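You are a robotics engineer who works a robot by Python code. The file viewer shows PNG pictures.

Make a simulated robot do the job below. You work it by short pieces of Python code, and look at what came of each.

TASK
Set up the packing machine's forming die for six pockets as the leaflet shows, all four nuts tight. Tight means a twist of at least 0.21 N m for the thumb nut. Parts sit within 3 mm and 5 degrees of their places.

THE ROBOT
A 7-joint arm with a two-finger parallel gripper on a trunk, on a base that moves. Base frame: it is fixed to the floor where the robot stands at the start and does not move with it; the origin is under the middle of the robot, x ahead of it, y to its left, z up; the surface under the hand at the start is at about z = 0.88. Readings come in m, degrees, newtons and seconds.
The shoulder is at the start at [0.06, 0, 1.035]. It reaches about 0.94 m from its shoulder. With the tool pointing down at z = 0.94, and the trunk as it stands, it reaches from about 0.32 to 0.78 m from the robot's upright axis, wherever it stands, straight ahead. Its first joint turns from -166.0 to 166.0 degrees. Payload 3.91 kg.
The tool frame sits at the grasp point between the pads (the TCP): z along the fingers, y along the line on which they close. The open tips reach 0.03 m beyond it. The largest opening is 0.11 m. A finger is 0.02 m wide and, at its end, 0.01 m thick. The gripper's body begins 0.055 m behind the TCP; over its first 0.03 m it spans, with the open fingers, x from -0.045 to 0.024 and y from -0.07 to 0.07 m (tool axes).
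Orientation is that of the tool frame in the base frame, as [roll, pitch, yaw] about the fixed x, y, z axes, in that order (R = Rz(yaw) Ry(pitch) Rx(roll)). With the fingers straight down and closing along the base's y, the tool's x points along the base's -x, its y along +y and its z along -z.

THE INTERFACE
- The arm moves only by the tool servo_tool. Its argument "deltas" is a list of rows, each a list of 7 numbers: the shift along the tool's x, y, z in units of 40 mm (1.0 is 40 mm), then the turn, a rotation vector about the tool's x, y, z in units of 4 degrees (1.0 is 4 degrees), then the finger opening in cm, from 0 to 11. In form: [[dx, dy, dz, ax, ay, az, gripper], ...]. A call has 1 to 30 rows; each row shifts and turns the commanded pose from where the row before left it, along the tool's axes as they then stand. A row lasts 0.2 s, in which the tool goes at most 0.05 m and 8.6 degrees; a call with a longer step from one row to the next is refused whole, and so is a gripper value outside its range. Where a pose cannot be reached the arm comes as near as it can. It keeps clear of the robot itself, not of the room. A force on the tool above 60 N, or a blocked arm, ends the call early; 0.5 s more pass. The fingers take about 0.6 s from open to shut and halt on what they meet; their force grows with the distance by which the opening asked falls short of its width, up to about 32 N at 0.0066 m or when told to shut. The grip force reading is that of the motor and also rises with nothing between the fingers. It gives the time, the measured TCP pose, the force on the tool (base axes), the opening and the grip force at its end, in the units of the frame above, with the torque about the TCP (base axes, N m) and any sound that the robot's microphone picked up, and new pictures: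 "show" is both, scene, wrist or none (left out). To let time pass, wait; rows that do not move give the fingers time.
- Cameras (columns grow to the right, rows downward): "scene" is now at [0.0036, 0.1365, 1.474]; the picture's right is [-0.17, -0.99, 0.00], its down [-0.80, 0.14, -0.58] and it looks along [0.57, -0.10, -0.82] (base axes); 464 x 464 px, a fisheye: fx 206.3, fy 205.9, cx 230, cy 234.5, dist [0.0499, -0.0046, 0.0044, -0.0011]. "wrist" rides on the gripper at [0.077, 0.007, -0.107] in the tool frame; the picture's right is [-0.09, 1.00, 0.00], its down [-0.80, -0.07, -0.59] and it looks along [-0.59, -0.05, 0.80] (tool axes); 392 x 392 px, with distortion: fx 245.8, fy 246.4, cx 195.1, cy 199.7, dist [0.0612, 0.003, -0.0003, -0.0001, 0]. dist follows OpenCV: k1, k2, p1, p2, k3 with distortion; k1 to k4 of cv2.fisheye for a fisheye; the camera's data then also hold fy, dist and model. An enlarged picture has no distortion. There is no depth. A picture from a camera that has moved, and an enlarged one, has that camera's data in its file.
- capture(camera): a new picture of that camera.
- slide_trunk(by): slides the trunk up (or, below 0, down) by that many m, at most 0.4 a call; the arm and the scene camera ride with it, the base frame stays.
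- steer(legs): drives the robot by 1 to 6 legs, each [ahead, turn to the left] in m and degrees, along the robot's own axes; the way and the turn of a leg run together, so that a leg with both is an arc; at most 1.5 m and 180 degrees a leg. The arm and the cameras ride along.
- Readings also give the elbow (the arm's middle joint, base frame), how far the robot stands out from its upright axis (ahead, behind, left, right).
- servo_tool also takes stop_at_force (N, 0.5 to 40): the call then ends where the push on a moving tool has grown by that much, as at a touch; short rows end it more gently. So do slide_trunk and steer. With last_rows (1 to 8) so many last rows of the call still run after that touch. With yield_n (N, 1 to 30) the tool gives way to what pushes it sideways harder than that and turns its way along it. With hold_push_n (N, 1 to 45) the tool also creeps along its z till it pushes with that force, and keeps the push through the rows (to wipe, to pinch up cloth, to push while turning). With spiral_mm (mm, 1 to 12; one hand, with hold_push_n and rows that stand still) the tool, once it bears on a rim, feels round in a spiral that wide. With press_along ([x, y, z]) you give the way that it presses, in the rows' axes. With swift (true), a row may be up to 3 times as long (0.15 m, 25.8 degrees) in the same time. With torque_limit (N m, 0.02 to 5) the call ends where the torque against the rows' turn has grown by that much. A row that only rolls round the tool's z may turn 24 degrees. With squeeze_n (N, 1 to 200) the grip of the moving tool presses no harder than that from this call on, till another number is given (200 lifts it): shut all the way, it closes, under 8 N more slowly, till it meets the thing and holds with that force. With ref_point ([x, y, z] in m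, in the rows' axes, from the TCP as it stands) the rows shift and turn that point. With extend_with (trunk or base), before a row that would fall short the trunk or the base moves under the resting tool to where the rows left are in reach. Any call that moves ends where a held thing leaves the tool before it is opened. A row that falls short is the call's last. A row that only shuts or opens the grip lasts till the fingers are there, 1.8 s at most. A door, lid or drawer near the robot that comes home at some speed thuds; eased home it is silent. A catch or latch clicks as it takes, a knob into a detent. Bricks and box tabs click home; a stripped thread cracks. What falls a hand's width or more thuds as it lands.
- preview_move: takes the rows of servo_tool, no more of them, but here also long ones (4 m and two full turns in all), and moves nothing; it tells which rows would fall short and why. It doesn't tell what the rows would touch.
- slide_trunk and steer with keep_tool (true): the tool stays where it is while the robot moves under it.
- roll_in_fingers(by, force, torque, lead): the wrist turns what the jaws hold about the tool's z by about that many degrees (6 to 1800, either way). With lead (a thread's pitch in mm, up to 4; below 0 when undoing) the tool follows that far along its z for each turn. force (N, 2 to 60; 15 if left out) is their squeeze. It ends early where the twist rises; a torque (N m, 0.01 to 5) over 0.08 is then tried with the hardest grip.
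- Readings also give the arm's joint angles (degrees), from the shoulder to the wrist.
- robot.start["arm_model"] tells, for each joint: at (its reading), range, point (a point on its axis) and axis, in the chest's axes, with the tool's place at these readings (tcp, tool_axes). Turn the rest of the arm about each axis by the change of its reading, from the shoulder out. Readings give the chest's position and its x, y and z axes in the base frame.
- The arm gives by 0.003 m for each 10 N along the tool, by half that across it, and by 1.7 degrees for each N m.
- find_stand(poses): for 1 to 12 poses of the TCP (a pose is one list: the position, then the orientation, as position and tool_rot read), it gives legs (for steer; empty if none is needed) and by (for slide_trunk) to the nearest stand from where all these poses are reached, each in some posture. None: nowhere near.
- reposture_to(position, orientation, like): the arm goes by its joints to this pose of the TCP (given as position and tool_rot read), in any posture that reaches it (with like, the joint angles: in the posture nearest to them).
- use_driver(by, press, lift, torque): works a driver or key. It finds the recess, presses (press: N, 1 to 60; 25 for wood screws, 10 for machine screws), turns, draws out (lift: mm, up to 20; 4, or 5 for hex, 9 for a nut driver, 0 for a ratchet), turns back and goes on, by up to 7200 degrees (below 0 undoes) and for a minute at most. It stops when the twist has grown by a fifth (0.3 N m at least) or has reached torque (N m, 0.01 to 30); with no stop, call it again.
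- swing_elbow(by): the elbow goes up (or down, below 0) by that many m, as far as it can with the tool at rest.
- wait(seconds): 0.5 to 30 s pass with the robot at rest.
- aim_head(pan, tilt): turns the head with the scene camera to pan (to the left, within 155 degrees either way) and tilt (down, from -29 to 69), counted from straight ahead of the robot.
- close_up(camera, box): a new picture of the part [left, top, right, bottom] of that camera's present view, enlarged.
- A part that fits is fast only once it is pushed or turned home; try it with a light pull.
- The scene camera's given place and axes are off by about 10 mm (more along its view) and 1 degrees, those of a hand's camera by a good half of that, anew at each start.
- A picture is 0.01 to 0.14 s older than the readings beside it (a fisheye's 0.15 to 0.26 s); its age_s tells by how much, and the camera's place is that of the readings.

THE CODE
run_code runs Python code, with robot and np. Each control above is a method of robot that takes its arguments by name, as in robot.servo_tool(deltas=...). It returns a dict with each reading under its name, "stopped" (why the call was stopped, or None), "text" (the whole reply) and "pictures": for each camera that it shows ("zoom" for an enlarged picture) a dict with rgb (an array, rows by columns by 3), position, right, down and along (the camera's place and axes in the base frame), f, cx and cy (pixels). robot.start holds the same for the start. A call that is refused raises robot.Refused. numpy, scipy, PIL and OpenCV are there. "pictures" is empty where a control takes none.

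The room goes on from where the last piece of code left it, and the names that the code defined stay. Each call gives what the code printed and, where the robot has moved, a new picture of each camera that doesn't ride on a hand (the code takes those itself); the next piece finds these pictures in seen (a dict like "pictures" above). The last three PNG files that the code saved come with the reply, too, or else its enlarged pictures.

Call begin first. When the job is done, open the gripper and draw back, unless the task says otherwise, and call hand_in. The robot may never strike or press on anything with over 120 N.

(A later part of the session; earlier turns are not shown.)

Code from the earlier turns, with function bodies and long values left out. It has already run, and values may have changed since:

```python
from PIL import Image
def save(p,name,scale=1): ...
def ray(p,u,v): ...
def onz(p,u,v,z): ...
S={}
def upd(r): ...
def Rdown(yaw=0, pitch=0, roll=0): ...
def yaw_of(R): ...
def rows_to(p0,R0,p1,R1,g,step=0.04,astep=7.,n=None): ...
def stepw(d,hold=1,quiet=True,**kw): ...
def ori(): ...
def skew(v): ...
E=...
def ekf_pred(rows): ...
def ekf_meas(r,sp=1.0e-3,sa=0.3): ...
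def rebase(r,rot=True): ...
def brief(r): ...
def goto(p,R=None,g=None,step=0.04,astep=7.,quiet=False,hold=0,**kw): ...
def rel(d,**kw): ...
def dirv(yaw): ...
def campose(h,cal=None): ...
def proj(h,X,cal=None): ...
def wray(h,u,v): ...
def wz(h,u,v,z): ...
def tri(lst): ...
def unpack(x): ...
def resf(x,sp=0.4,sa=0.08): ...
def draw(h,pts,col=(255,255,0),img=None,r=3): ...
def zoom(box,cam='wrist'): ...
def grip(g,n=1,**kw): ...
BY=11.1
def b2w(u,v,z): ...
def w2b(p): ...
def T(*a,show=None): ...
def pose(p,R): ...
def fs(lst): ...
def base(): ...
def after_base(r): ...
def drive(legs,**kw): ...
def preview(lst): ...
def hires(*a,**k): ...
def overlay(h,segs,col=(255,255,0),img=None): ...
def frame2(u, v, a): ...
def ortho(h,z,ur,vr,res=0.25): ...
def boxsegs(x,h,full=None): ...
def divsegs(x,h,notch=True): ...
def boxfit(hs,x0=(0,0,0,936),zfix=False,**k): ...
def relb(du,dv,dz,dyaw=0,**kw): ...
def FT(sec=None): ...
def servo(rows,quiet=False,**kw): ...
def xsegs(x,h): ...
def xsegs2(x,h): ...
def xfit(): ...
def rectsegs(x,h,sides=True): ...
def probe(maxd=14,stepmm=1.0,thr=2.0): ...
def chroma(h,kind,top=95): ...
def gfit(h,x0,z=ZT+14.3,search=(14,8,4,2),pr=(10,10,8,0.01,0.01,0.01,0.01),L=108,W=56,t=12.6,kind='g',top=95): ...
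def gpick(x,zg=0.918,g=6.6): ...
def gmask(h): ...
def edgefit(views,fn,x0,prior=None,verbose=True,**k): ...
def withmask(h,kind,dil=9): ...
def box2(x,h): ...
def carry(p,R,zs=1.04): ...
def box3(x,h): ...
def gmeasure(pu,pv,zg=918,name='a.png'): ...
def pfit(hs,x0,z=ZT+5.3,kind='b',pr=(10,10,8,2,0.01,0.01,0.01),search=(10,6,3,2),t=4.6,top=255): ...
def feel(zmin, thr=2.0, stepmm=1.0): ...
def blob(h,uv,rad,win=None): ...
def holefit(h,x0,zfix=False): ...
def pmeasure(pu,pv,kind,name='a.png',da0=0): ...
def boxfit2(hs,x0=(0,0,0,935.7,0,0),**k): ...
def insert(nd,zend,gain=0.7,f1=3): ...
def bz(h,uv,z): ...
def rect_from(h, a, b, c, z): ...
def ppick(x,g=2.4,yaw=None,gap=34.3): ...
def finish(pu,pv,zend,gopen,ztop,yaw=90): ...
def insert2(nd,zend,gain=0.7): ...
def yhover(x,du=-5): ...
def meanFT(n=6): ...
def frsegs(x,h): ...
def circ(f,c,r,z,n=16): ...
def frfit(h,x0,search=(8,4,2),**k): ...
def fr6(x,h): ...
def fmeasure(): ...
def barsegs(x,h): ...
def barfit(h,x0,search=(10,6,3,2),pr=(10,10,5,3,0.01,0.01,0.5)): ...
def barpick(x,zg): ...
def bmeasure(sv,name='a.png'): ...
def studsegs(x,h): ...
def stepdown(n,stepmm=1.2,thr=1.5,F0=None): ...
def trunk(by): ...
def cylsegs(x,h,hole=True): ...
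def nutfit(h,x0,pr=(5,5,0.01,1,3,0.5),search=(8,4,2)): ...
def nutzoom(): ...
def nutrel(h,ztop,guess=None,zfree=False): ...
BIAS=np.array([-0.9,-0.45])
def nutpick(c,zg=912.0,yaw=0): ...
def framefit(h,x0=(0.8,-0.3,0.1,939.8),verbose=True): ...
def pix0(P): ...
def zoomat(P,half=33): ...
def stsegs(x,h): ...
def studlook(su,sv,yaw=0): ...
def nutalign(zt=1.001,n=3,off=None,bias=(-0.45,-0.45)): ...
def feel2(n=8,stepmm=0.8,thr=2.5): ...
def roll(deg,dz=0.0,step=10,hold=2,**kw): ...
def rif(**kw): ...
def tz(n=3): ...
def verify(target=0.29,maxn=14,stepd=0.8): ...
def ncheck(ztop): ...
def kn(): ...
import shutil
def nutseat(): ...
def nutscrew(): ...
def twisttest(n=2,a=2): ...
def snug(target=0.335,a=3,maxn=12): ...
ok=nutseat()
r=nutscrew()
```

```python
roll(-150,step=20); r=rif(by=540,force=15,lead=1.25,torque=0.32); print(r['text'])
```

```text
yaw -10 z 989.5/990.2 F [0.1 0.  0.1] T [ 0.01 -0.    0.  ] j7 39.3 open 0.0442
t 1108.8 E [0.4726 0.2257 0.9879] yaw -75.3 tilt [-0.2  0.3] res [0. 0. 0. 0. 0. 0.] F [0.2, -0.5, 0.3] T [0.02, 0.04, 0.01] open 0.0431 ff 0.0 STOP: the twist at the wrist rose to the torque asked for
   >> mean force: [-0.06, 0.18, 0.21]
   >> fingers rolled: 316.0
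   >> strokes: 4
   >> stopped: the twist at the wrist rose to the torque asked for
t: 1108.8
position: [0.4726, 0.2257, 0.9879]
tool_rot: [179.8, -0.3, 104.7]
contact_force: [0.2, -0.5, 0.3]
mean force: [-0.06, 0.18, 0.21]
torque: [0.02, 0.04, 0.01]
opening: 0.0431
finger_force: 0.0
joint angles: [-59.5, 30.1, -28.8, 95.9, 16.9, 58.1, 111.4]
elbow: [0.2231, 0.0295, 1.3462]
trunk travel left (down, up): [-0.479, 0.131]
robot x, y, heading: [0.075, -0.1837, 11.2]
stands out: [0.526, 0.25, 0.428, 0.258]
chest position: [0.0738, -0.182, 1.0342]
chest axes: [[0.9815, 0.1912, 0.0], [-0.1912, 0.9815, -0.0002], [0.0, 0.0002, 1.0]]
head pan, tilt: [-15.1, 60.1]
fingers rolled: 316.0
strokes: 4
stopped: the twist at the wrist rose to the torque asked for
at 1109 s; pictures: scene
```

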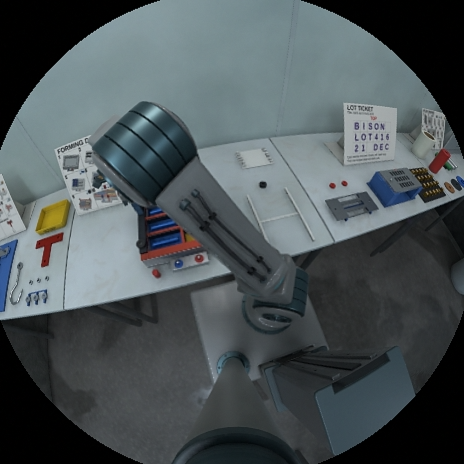

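```python
roll(yaw_of(E['R'])-BY,step=20)
h=hires(); xf_=framefit(h,verbose=False); e=ncheck(xf_[3]+24.3); print('off',e.round(2),'frame z %.1f'%xf_[3], E['p'])
if np.linalg.norm(e)<3:
    goto(E['p']+E['R'][:,:2]@e*0.6e-3,hold=2,quiet=True)
    snug()
```

```text
yaw -0 z 988.0/988.0 F [-0.3 -0.4  0. ] T [-0.03 -0.01  0.  ] j7 34.4 open 0.0431
off [-0.56 -0.01] frame z 939.9 [0.4728 0.2257 0.9879]
twist [0.35, 0.2, 0.31, 0.34, 0.4] F [-0.5, 2.3, 0.2] open 0.0271
at 1117 s; pictures: scene, c.png, a.png
```

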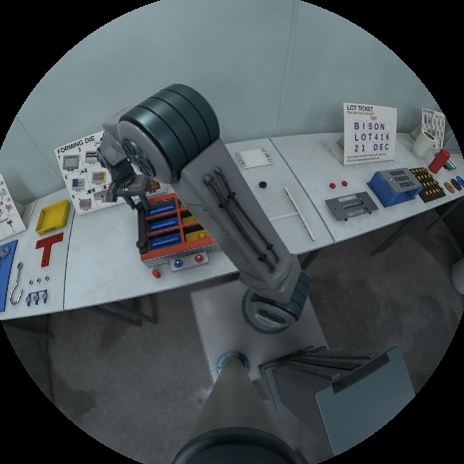

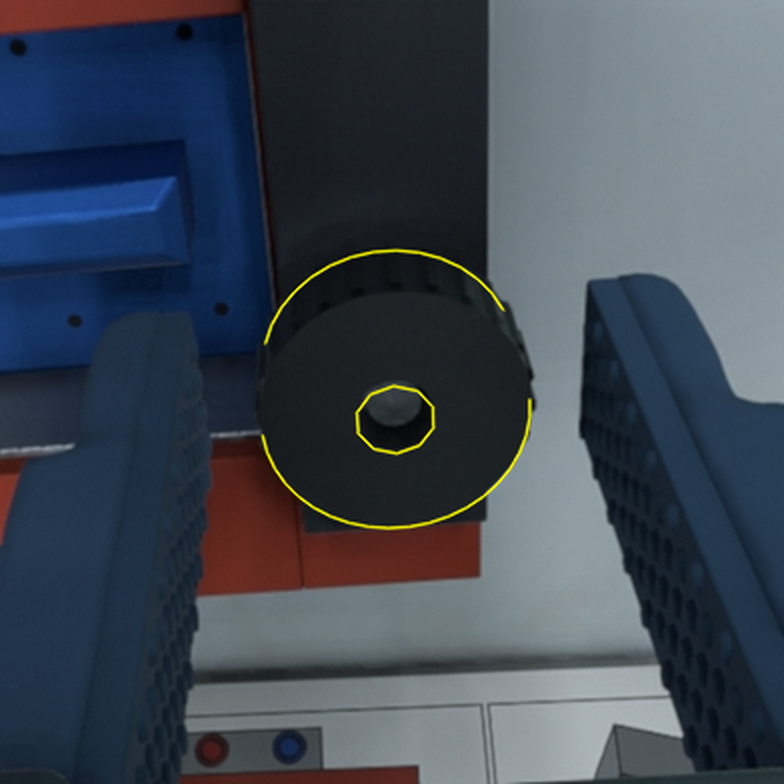

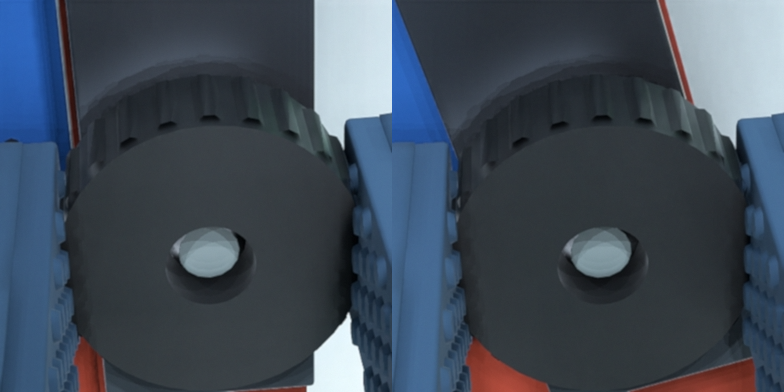

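```python
relb(0,0,50,step=0.015)
carry(b2w(0.1132,-0.3385,1.02),Rdown(BY),zs=1.04)
goto(b2w(0.1132,-0.3385,0.945),Rdown(BY),g=4.4,step=0.02,hold=2)
h=hires()
x=nutfit(h,[113,-338.5,889,15.1,11.5,4.45],pr=(5,5,0.01,0.3,2,0.5),search=(14,8,4,2)); print(x)
Image.fromarray(overlay(h,cylsegs(x,h))).save('a.png')
```

```text
t 1118.3 E [0.4725 0.2259 1.0383] yaw -3.8 tilt [-0.4 -0. ] res [-1.3 -0.7  0.6  0.2 -0.1 -0.5] F [0.0, 0.2, -0.1] T [-0.03, -0.08, 0.0] open 0.0402 ff 0.1  
t 1122.7 E [ 0.5995 -0.224   1.0197] yaw 11.1 tilt [-0.  0.] res [-0.3  0.1 -1.  -0.   0.1 -0.3] F [0.3, 0.4, -0.4] T [0.0, 0.0, 0.0] open 0.0402 ff 0.0  
   >> mean force: [0.15, -0.09, -1.06]
t 1124.0 E [ 0.5996 -0.2241  0.9446] yaw 11.1 tilt [-0.  0.] res [ 0.1 -0.4 -1.5 -0.   0.1 -0.3] F [-0.9, -0.1, -0.1] T [0.01, 0.03, -0.02] open 0.0441 ff 0.0  
   >> mean force: [0.32, 0.4, -0.08]
fit [ 113.25 -338.44   15.16   11.11    4.53] n 44 mad 0.21
[ 113.2486 -338.4409  889.       15.1585   11.1067    4.5294]
at 1124 s; pictures: scene, a.png
```

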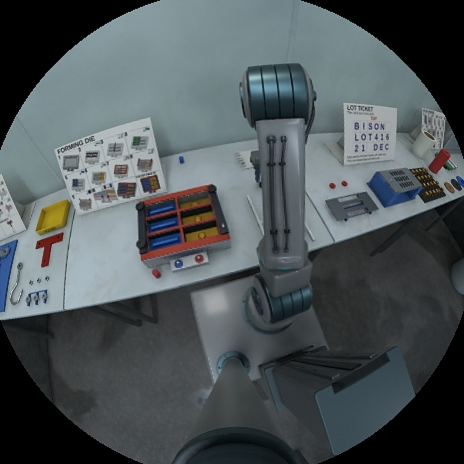

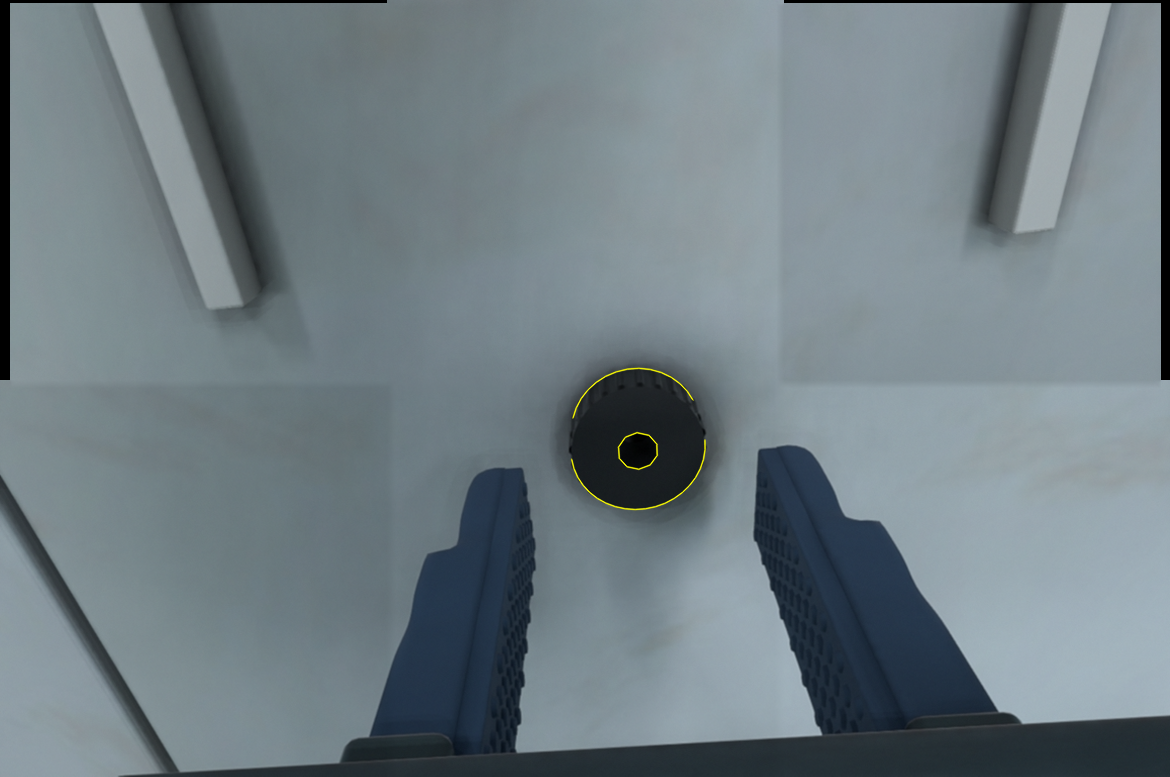

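```python
nutpick([x[0]-0.9,x[1]+0.45],yaw=0)
relb(0,0,40)
print(preview([(b2w(0.11,-0.33,1.04),Rdown(BY)),(b2w(-0.053,-0.128,1.04),Rdown(BY)),(b2w(-0.053,-0.128,1.004),Rdown(BY)),(b2w(-0.075,-0.128,0.987),Rdown(BY)),(b2w(-0.075,-0.128,0.987),Rdown(BY-90)),(b2w(-0.075,-0.128,0.987),Rdown(BY)),(b2w(-0.075,-0.128,0.987),Rdown(BY+40))]))
```

```text
t 1126.3 E [ 0.5986 -0.2237  0.9124] yaw 11.1 tilt [0.1 0. ] res [-0.5  0.6  2.3  0.   0.1 -0.3] F [-0.4, -0.6, -0.2] T [-0.03, -0.01, 0.0] open 0.042 ff 0.1  
   >> mean force: [-0.09, 0.21, 0.07]
off centre [-0.27  0.08]
t 1127.4 E [ 0.5986 -0.2237  0.9124] yaw 11.1 tilt [0.1 0. ] res [-0.5  0.6  1.9  0.   0.1 -0.3] F [0.3, -0.2, -0.2] T [-0.03, 0.02, -0.02] open 0.0286 ff 32.0  
   >> mean force: [-0.45, -0.29, 0.5]
t 1128.7 E [ 0.5986 -0.2237  0.9274] yaw 11.1 tilt [0.1 0. ] res [ 0.  -0.2  0.3  0.   0.  -0.3] F [0.9, 0.2, -0.3] T [-0.03, 0.02, 0.0] open 0.0286 ff 32.3  
   >> mean force: [-0.29, 0.09, -0.25]
in hand [-0.26  0.03] [ 113.37 -338.43  904.05   14.97   11.63    4.5 ]
t 1129.5 E [ 0.5984 -0.2237  0.9673] yaw 11.1 tilt [0. 0.] res [-0.9  0.3 -0.7 -0.  -0.  -0.3] F [-1.1, 0.3, -0.8] T [0.03, 0.01, -0.03] open 0.0286 ff 31.7  
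every row is in reach
{'stopped': None, 'text': 'every row is in reach', 'every row is in reach': '', 'pictures': {}}
at 1130 s; pictures: scene, b.png
```

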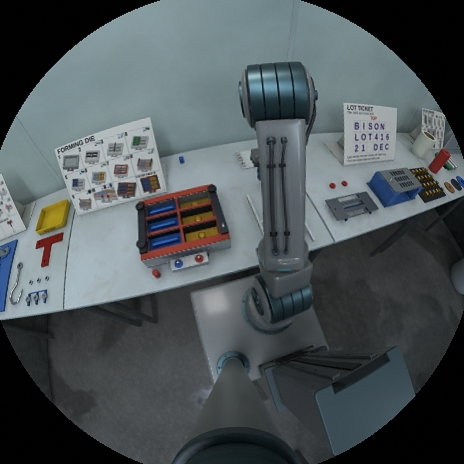

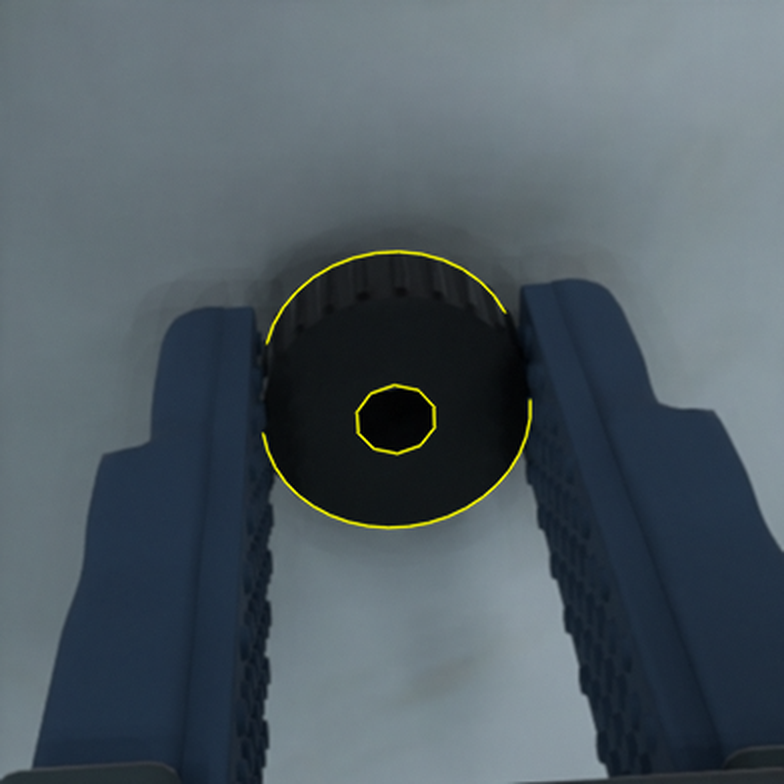

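```python
carry(b2w(-0.053,-0.128,1.02),Rdown(BY),zs=1.04)
studlook(-1,-1); print(S['r']['joint angles'])
save(hires(),'a.png')
```

```text
t 1133.8 E [ 0.3961 -0.0493  1.02  ] yaw 11.1 tilt [0. 0.] res [ 0.7  0.8 -0.1 -0.   0.1 -0.3] F [-0.5, 0.0, -0.6] T [-0.02, 0.01, 0.01] open 0.0286 ff 32.0  
   >> mean force: [0.0, -0.07, -0.77]
fit [  0.47   0.37   0.23 940.87] n 450 mad 0.26
fit [ -74.83 -128.34] n 91 mad 0.61
stud [ -74.83 -128.34  963.57] frame at stud [ -74.   -127.93  940.87]
[-24.5, -4.9, -10.2, 137.2, -1.1, 47.7, 15.2]
at 1135 s; pictures: scene, b.png, a.png
```

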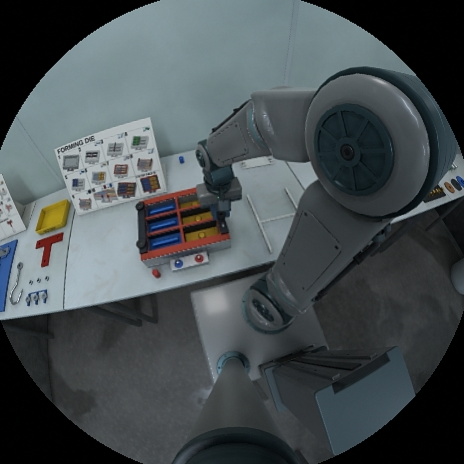

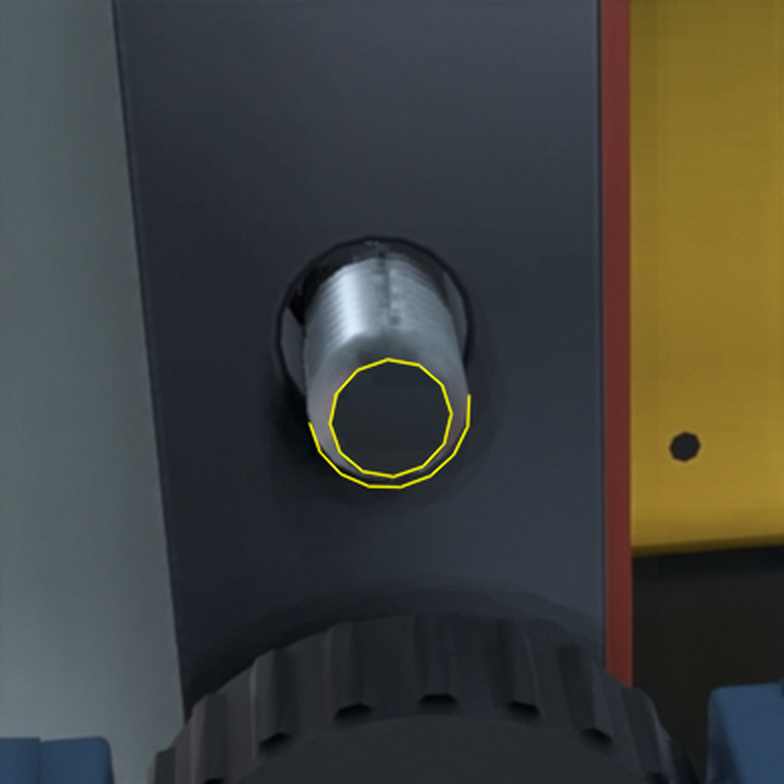

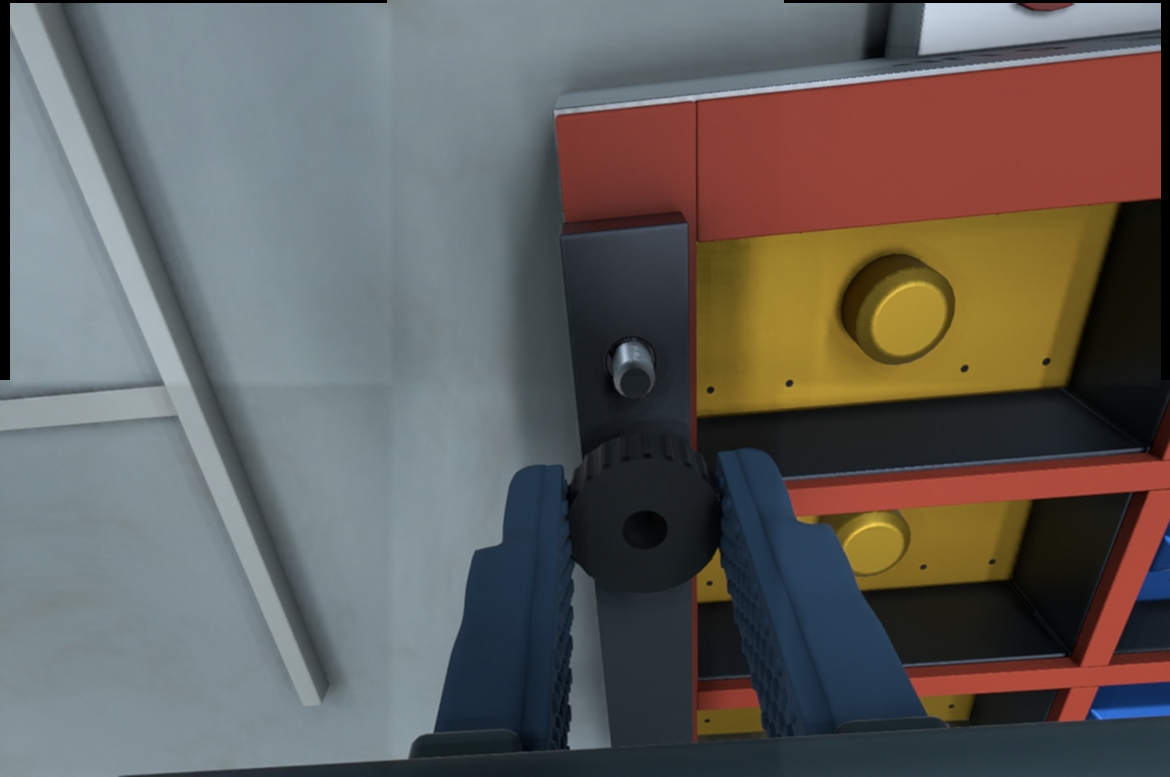

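```python
nutalign(n=2); ok=nutseat(); print(ok, S['r']['joint angles'])
```

```text
err [0.16 0.1 ] stud z 962.0
1000.9 [0. 0. 0.] | 1000.1 [0.  0.4 0. ] | 999.3 [-0.3 -0.1  0.1] | 998.6 [-0.4  0.3 -0.1] | 997.8 [-0.3 -0.3 -0.2] | 997.1 [-0.1 -0.4 -0.4] | 996.2 [-0.   0.3 -0.1] | 995.4 [-0.1 -1.7  0. ] | 994.6 [-0.2 -0.6 -0.2] | 993.8 [0.3 0.3 1.5] | 993.0 [0.8 1.6 1.7] | 992.2 [0.6 3.1 6.7] | seated at 994.2
True [-24.7, -7.2, -9.2, 141.3, -1.5, 45.8, 16.8]
at 1147 s; pictures: scene, a.png
```

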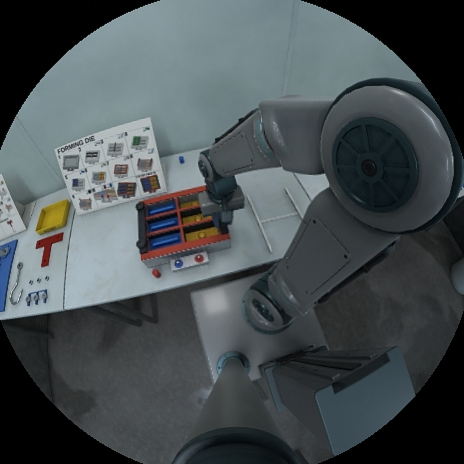

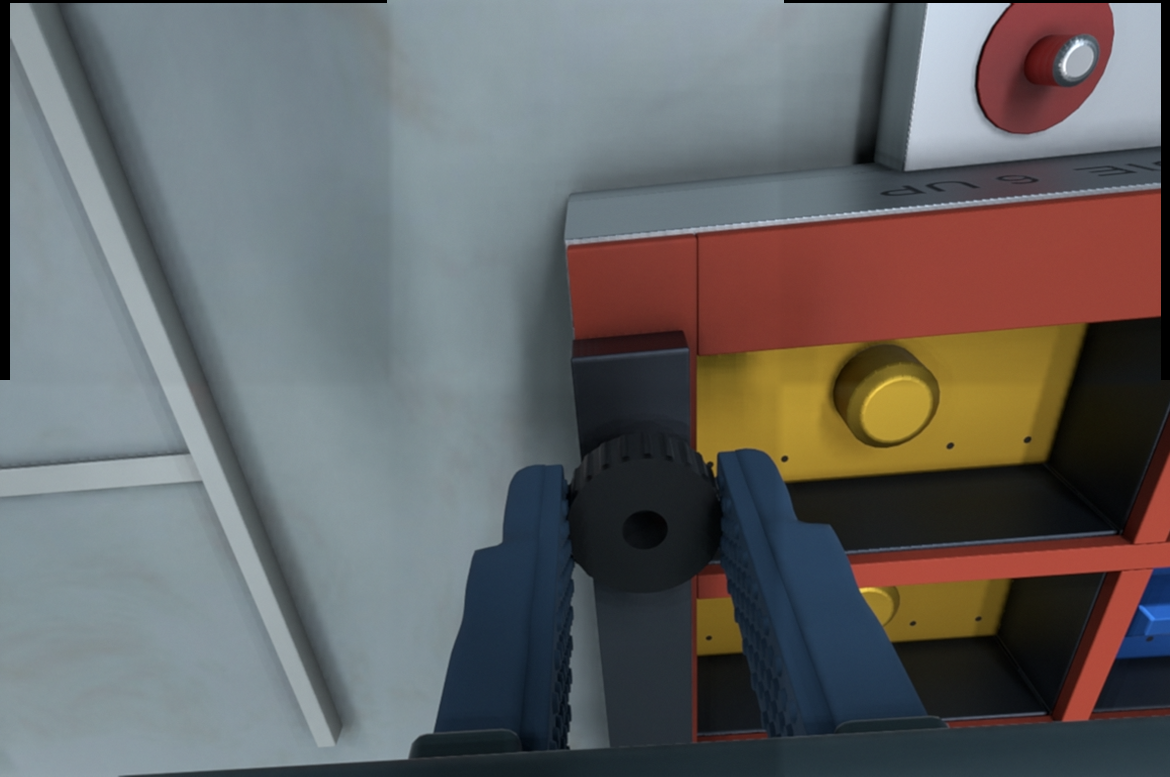

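```python
F0=np.array([0,0,-0.3])
relb(0,0.4,0.5,hold=3)
h=hires(); xf_=framefit(h); print('tcp',w2b(h['tp'])*1e3, 'stud now', S['stud']+np.r_[w2b(frame2(*xf_[:3])(-75,-128,0))[:2]*1e3,xf_[3]]-S['fr_at_stud'])
hz=nutzoom(); xn,d=nutrel(hz,E['p'][2]*1e3-S['zg']+889.0); print(xn.round(2),(d[:2]-BIAS).round(2))
Image.fromarray(overlay(hz,cylsegs(xn,hz))).resize((784,784),Image.LANCZOS).save('b.png')
Image.fromarray(hires(box=(180,135,246,201),nx=1,ny=1)['rgb']).resize((784,784),Image.LANCZOS).save('a.png')
print(FT(1.0))
```

```text
t 1147.4 E [ 0.3741 -0.053   0.9927] yaw 11.1 tilt [ 0. -0.] res [ 0.1 -0.   1.  -0.1 -0.  -0.3] F [-1.1, 0.6, 6.4] T [-0.02, -0.01, 0.03] open 0.0282 ff 32.4  
   >> mean force: [0.0, 0.92, 6.04]
fit [  1.     1.16   0.21 938.41] n 330 mad 0.16
tcp [ -75.2257 -127.2283  992.6981] stud now [ -74.3666 -127.518   961.1121]
[ -74.28 -127.64  969.3    15.19   11.24    4.53] [-0.04  0.04]
   box-frame F [0.2 0.3 5.9] T [-0.03 -0.    0.  ] p [ -75.1 -127.3  993.7]
None
at 1148 s; pictures: scene, b.png, a.png
```

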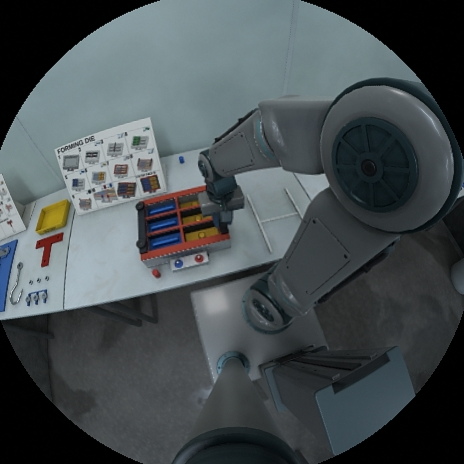

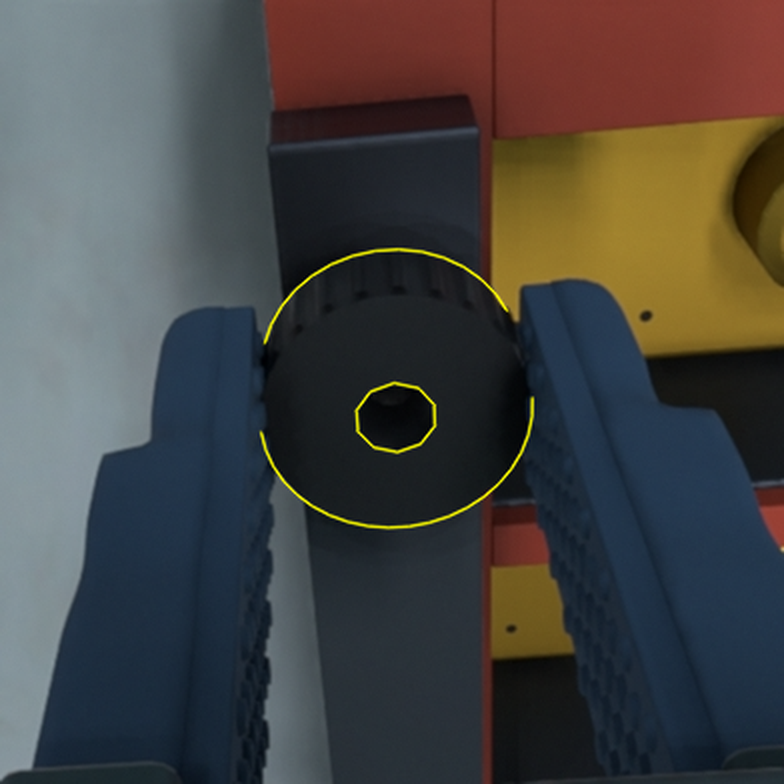

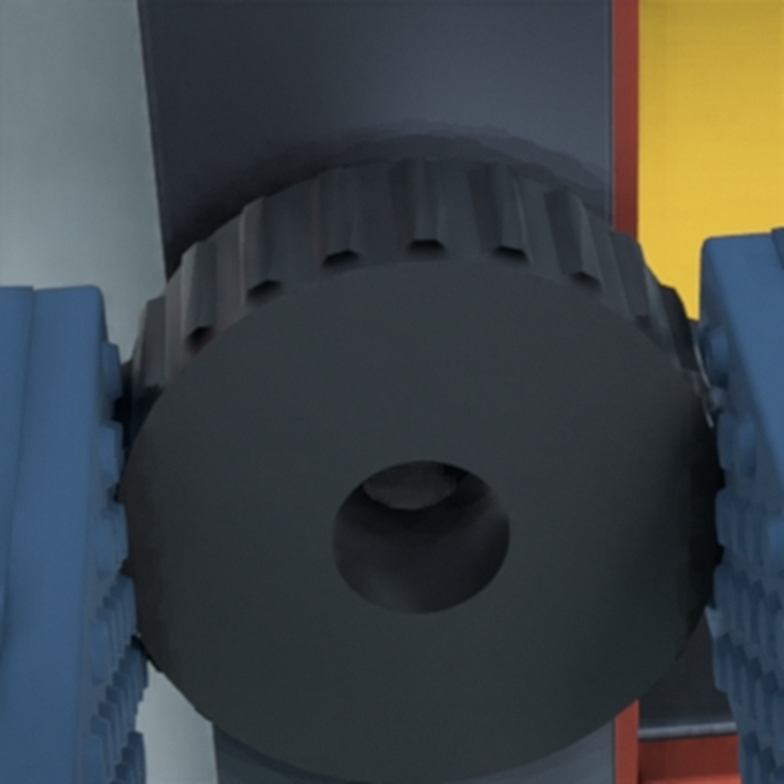

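```python
relb(0,0,0.7,hold=3)
r=nutscrew()
if r: print(r['text'])
```

```text
t 1149.3 E [ 0.3741 -0.053   0.9934] yaw 11.1 tilt [ 0. -0.] res [ 0.1 -0.   0.3 -0.1 -0.  -0.3] F [-0.4, 0.9, 2.7] T [0.02, -0.05, -0.01] open 0.0282 ff 31.6  
   >> mean force: [0.13, 0.4, 3.05]
yaw -90 z 993.2/993.4 F [ 0.9 -0.1  3.4] T [ 0.01 -0.02 -0.01] j7 105.0 open 0.0282
yaw -0 z 993.1/992.4 F [-0.3 -0.   0.1] T [-0.02  0.   -0.02] j7 16.9 open 0.0403
off [-1.66  0.07] frame z 939.9
yaw 40 z 992.4/991.7 F [-0.4  0.2  0.4] T [-0.02  0.01  0.02] j7 -22.6 open 0.0403
t 1214.7 E [ 0.3739 -0.053   0.9869] yaw -129.7 tilt [ 0.7 -0.4] res [0. 0. 0. 0. 0. 0.] F [-0.1, 1.0, 1.2] T [0.0, -0.03, -0.01] open 0.0435 ff 0.2  
   >> mean force: [-0.06, -0.05, -0.06]
   >> fingers rolled: 1080.0
   >> strokes: 7
[0.8, -5.9, 14.6, 141.6, 2.8, 44.9, 152.4]
t: 1214.7
position: [0.3739, -0.053, 0.9869]
tool_rot: [-179.3, 0.4, 50.3]
contact_force: [-0.1, 1.0, 1.2]
mean force: [-0.06, -0.05, -0.06]
torque: [0.0, -0.03, -0.01]
opening: 0.0435
finger_force: 0.2
joint angles: [0.8, -5.9, 14.6, 141.6, 2.8, 44.9, 152.4]
elbow: [0.1289, -0.1648, 1.416]
trunk travel left (down, up): [-0.479, 0.131]
robot x, y, heading: [0.075, -0.1837, 11.2]
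stands out: [0.412, 0.25, 0.258, 0.258]
chest position: [0.0743, -0.182, 1.035]
chest axes: [[0.9816, 0.1912, 0.0], [-0.1912, 0.9816, -0.0001], [0.0, 0.0001, 1.0]]
head pan, tilt: [-15.1, 60.1]
fingers rolled: 1080.0
strokes: 7
at 1215 s; pictures: scene, c.png
```

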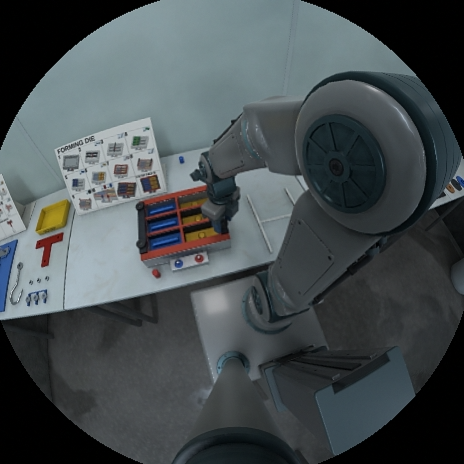

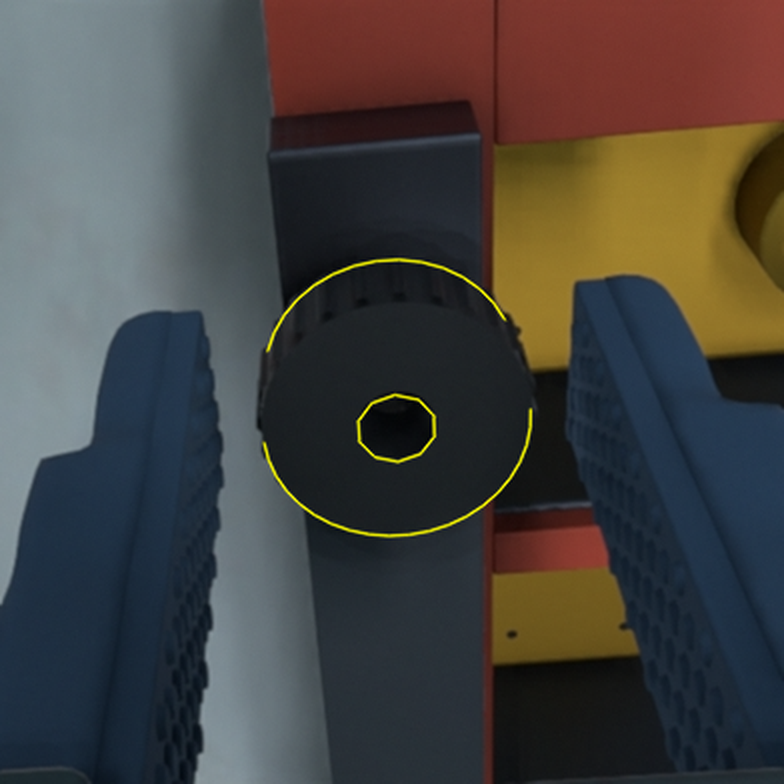

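```python
roll(yaw_of(E['R'])-BY,step=20)
h=hires(); xf_=framefit(h,verbose=False); e=ncheck(xf_[3]+24.3+1.1); print('off',e.round(2),'frame z %.1f'%xf_[3], E['p'])
if np.linalg.norm(e)<3:
    goto(E['p']+E['R'][:,:2]@e*0.6e-3+[0,0,(xf_[3]+48.6)*1e-3-E['p'][2]],hold=2,quiet=True)
    r=rif(by=540,force=15,lead=1.25,torque=0.32); print(r['text'])
```

```text
yaw 0 z 986.8/986.7 F [0.  0.2 0. ] T [-0.03 -0.03  0.  ] j7 12.7 open 0.0435
off [-1.39  1.11] frame z 939.8 [ 0.3738 -0.0534  0.9868]
t 1242.9 E [ 0.3736 -0.0523  0.9868] yaw -90.0 tilt [0.3 0.8] res [0. 0. 0. 0. 0. 0.] F [0.4, -0.2, 0.0] T [0.01, 0.02, 0.01] open 0.0437 ff 0.1 STOP: the twist at the wrist rose to the torque asked for
   >> mean force: [-0.12, 0.22, 0.34]
   >> fingers rolled: 293.0
   >> strokes: 4
   >> stopped: the twist at the wrist rose to the torque asked for
t: 1242.9
position: [0.3736, -0.0523, 0.9868]
tool_rot: [-179.7, -0.8, 90.0]
contact_force: [0.4, -0.2, 0.0]
mean force: [-0.12, 0.22, 0.34]
torque: [0.01, 0.02, 0.01]
opening: 0.0437
finger_force: 0.1
joint angles: [-0.8, -6.3, 13.1, 141.8, 3.1, 44.3, 112.7]
elbow: [0.1271, -0.1629, 1.4171]
trunk travel left (down, up): [-0.479, 0.131]
robot x, y, heading: [0.075, -0.1837, 11.2]
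stands out: [0.379, 0.25, 0.258, 0.258]
chest position: [0.0743, -0.182, 1.035]
chest axes: [[0.9816, 0.1912, 0.0], [-0.1912, 0.9816, -0.0001], [0.0, 0.0001, 1.0]]
head pan, tilt: [-15.1, 60.1]
fingers rolled: 293.0
strokes: 4
stopped: the twist at the wrist rose to the torque asked for
at 1243 s; pictures: scene, c.png
```

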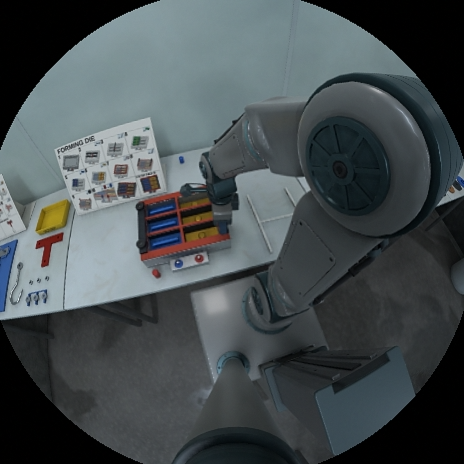

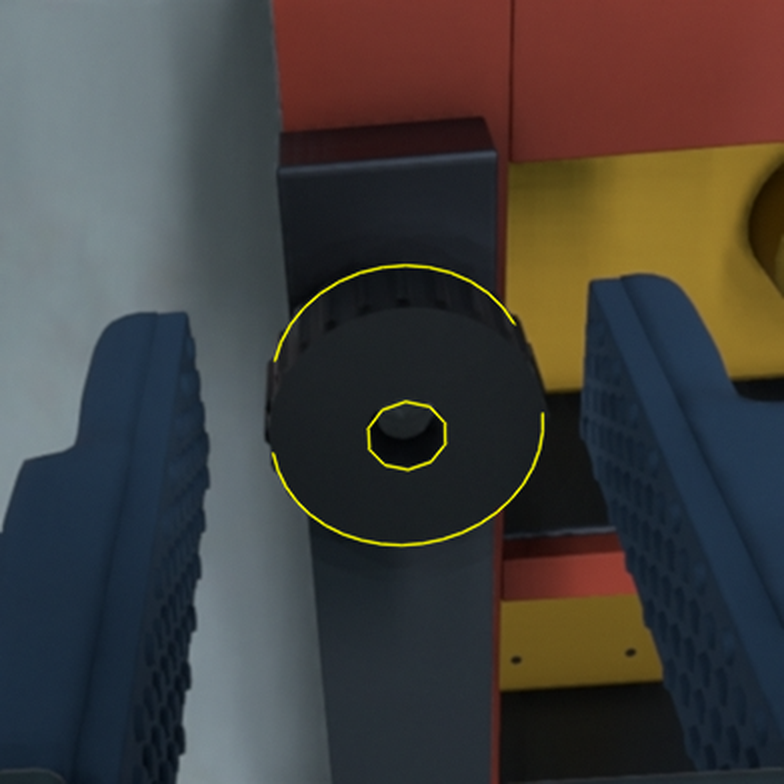

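```python
roll(yaw_of(E['R'])-BY,step=20)
goto(E['p'],Rdown(BY),hold=2,quiet=True)
for i in range(2):
    h=hires(); xf_=framefit(h,verbose=False); e=ncheck(xf_[3]+24.3); print('off',e.round(2),'frame z %.1f'%xf_[3], E['p'])
    if np.linalg.norm(e)<0.6 or np.linalg.norm(e)>3.5: break
    goto(E['p']+E['R'][:,:2]@e*0.6e-3,hold=2,quiet=True)
if np.linalg.norm(e)<2: snug()
```

```text
yaw 0 z 987.2/987.7 F [ 0.1 -0.1 -0. ] T [0.02 0.03 0.02] j7 12.5 open 0.0437
off [-1.25 -0.35] frame z 940.3 [ 0.3737 -0.053   0.9874]
off [-1.23 -0.36] frame z 940.3 [ 0.3745 -0.0531  0.9874]
twist [0.17, 0.11, 0.06, 0.28, 0.27, 0.34, 0.35] F [0.2, -2.0, -0.3] open 0.0271
at 1253 s; pictures: scene, c.png, a.png
```

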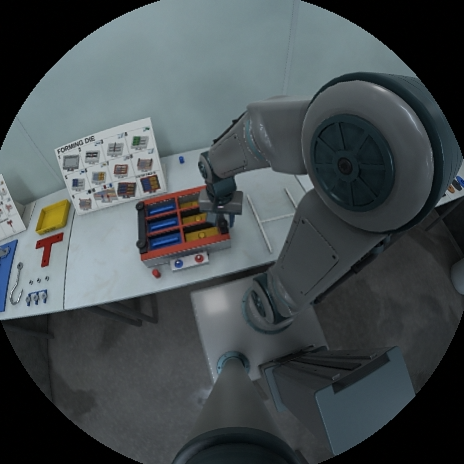

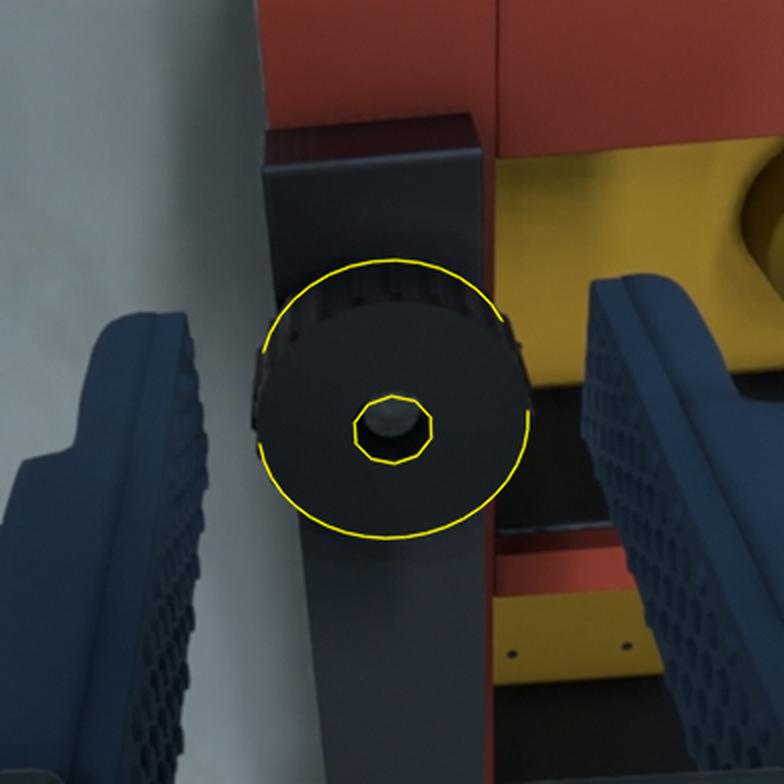

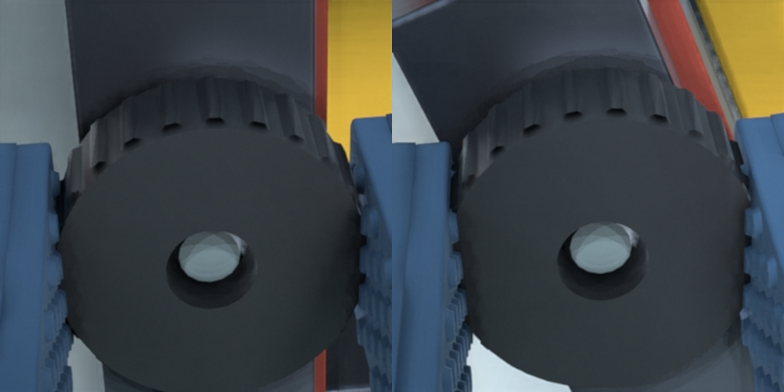

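```python
def recheck(su,sv,first=False):
    if not first:
        relb(0,0,40,step=0.015,quiet=True)
        carry(b2w(su*0.075,sv*0.128,1.02),Rdown(BY),zs=1.03)
    goto(b2w(su*0.075-0.0005,sv*0.128,0.9875),Rdown(BY),g=4.2,step=0.006,hold=2,quiet=True,stop_at_force=5)
    for i in range(3):
        h=hires(); xf_=framefit(h,verbose=False); e=ncheck(xf_[3]+24.3); print('off',e.round(2),'frame z %.1f'%xf_[3], E['p'])
        if np.linalg.norm(e)<0.7 or np.linalg.norm(e)>3.5 or i==2: break
        goto(E['p']+E['R'][:,:2]@e*0.6e-3,hold=2,quiet=True)
    if np.linalg.norm(e)<2: twisttest(n=3,a=2)
recheck(1,-1)
```

```text
t 1257.3 E [ 0.5215 -0.0248  1.02  ] yaw 11.1 tilt [0. 0.] res [-0.8  0.2 -0.3 -0.2 -0.1 -0.4] F [-0.1, 0.3, 0.2] T [-0.01, -0.04, -0.02] open 0.0398 ff 0.1  
   >> mean force: [0.14, 0.05, -0.46]
off [-0.16 -0.07] frame z 941.0 [ 0.5212 -0.0248  0.9877]
twist at rest 0.03 in turning [0.28, 0.2, 0.27] F [0.0, -1.4, 0.1] open 0.028
at 1264 s; pictures: scene, c.png, a.png
```

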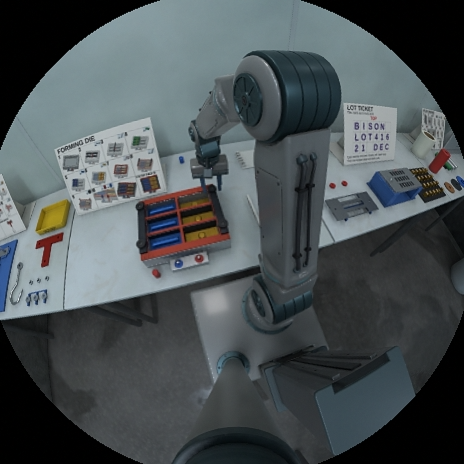

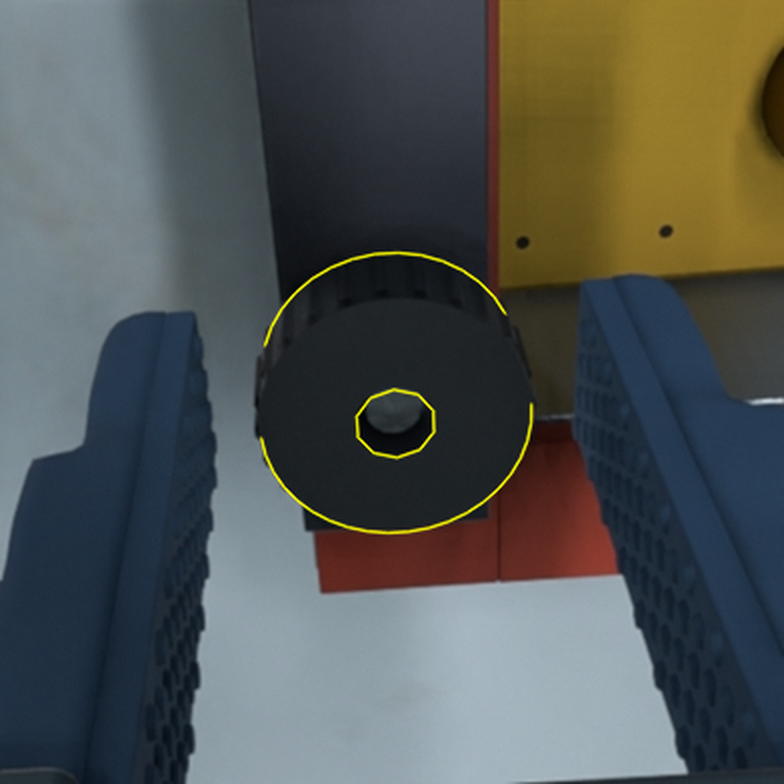

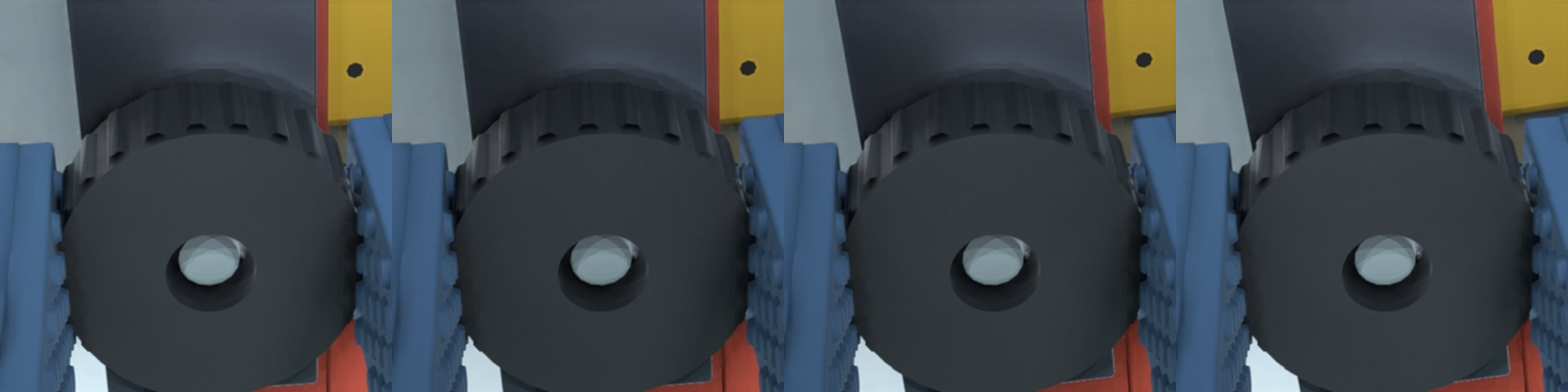

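```python
def limtest(lim=0.32,n=20,a=1.0):
    grip(0,1,quiet=True); grip(0,3,quiet=True)
    y0=np.mean([upd(robot.wait(seconds=0.5))['tool_rot'][2]]); T0=S['r']['torque'][2]
    def kn(): return hires(box=(180,135,246,201),nx=1,ny=1)['rgb']
    ims=[kn()]
    r=servo([[0,0,0,0,0,a/4,0]]*n,quiet=True,torque_limit=lim)
    print('rest',T0,'turned %.1f'%(((y0-r['tool_rot'][2])+180)%360-180),'T',r['torque'],'F',r['contact_force'],'stop',r['stopped'],'sound' in r['text'])
    ims.append(kn()); Image.fromarray(np.hstack(ims)).save('a.png')
    grip(4.0,2,quiet=True); return r
r=limtest()
```

```text
t 1266.4 E [ 0.522  -0.0246  0.9882] yaw 4.4 tilt [ 0.1 -0.1] res [0. 0. 0. 0. 0. 0.] F [-0.3, -1.0, 0.6] T [0.02, 0.0, -0.1] open 0.0278 ff 32.2 STOP: stopped in row 3: the torque grew by the amount asked; the commanded p
rest 0.07 turned 0.6 T [0.02, 0.0, -0.1] F [-0.3, -1.0, 0.6] stop stopped in row 3: the torque grew by the amount asked; the commanded p False
at 1267 s; pictures: scene, a.png
```

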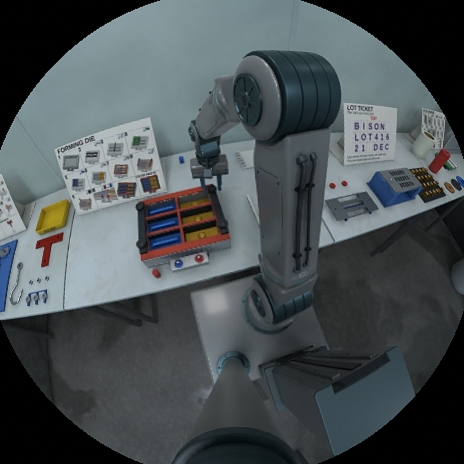

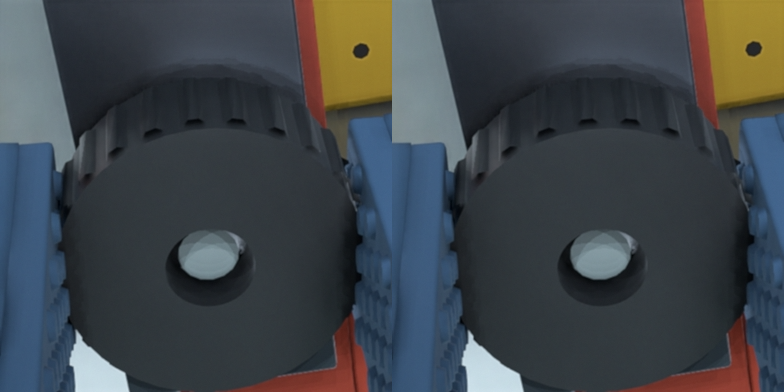

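```python
def recheck(su,sv):
    relb(0,0,40,step=0.015,quiet=True)
    carry(b2w(su*0.075,sv*0.128,1.02),Rdown(BY),zs=1.03)
    goto(b2w(su*0.075-0.0005,sv*0.128,0.9875),Rdown(BY),g=4.2,step=0.006,hold=2,quiet=True,stop_at_force=5)
    for i in range(3):
        h=hires(); xf_=framefit(h,verbose=False); e=ncheck(xf_[3]+24.3); print('off',e.round(2),'frame z %.1f'%xf_[3], E['p'])
        if np.linalg.norm(e)<0.7 or np.linalg.norm(e)>3.5 or i==2: break
        goto(E['p']+E['R'][:,:2]@e*0.6e-3,hold=2,quiet=True)
    if np.linalg.norm(e)<2: return limtest()
r=recheck(-1,-1); shutil.copy('a.png','n1.png')
r=recheck(1,1); shutil.copy('a.png','n2.png')
r=recheck(-1,1); shutil.copy('a.png','n3.png')
```

```text
t 1271.2 E [ 0.3743 -0.0539  1.0199] yaw 11.1 tilt [ 0. -0.] res [-0.7 -0.7 -0.4 -0.1 -0.1  0.2] F [0.1, 0.2, 0.5] T [-0.07, -0.03, -0.03] open 0.0399 ff 0.0  
   >> mean force: [0.32, 0.09, -0.56]
off [-1.91  1.38] frame z 939.2 [ 0.3738 -0.0543  0.9878]
off [-1.08  0.41] frame z 939.4 [ 0.3747 -0.0534  0.9881]
off [-0.76  0.55] frame z 939.4 [ 0.3753 -0.053   0.9881]
t 1277.6 E [ 0.3742 -0.0537  0.9892] yaw 10.4 tilt [0.1 0. ] res [0. 0. 0. 0. 0. 0.] F [0.2, 0.9, 0.8] T [-0.01, 0.04, -0.13] open 0.0287 ff 32.1 STOP: stopped in row 3: the torque grew by the amount asked; the commanded p
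rest 0.01 turned 0.9 T [-0.01, 0.04, -0.13] F [0.2, 0.9, 0.8] stop stopped in row 3: the torque grew by the amount asked; the commanded p False
t 1283.4 E [0.4721 0.2266 1.0201] yaw 11.2 tilt [ 0.  -0.1] res [-0.2  0.4  0.4 -0.2 -0.1  0.3] F [-0.1, 0.2, 0.2] T [0.01, -0.02, 0.02] open 0.04 ff 0.1  
   >> mean force: [0.42, 0.14, -0.53]
off [-1.65 -0.96] frame z 940.0 [0.472  0.2264 0.9871]
off [-0.72 -0.78] frame z 940.1 [0.4731 0.2261 0.9872]
off [-0.92  0.02] frame z 940.2 [0.4736 0.2259 0.9872]
t 1291.7 E [0.4729 0.2267 0.9872] yaw 0.9 tilt [-0. -0.] res [0. 0. 0. 0. 0. 0.] F [-0.7, -1.8, 0.2] T [-0.04, 0.06, -0.19] open 0.027 ff 32.2 STOP: stopped in row 12: the torque grew by the amount asked; the commanded 
   >> stopped in row 12: the torque grew by the amount asked; the commanded 
rest -0.02 turned 10.5 T [-0.04, 0.06, -0.19] F [-0.7, -1.8, 0.2] stop stopped in row 12: the torque grew by the amount asked; the commanded  False
t 1296.6 E [0.3252 0.197  1.0201] yaw 11.2 tilt [-0.1  0. ] res [ 0.3 -1.8  0.2  0.2  0.2  0.1] F [0.2, 0.0, 0.9] T [0.03, -0.02, -0.02] open 0.04 ff 0.0  
   >> mean force: [0.44, 0.14, -0.56]
off [-1.23 -0.37] frame z 940.6 [0.3246 0.1975 0.9873]
off [-0.13 -0.22] frame z 939.7 [0.3255 0.1975 0.9874]
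t 1302.2 E [0.3262 0.1974 0.9878] yaw 10.1 tilt [-0.1 -0.1] res [0. 0. 0. 0. 0. 0.] F [0.4, -1.1, 0.4] T [0.0, 0.05, -0.19] open 0.0269 ff 32.5 STOP: stopped in row 3: the torque grew by the amount asked; the commanded p
rest -0.02 turned 1.1 T [0.0, 0.05, -0.19] F [0.4, -1.1, 0.4] stop stopped in row 3: the torque grew by the amount asked; the commanded p False
at 1303 s; pictures: scene, c.png, a.png, n3.png
```

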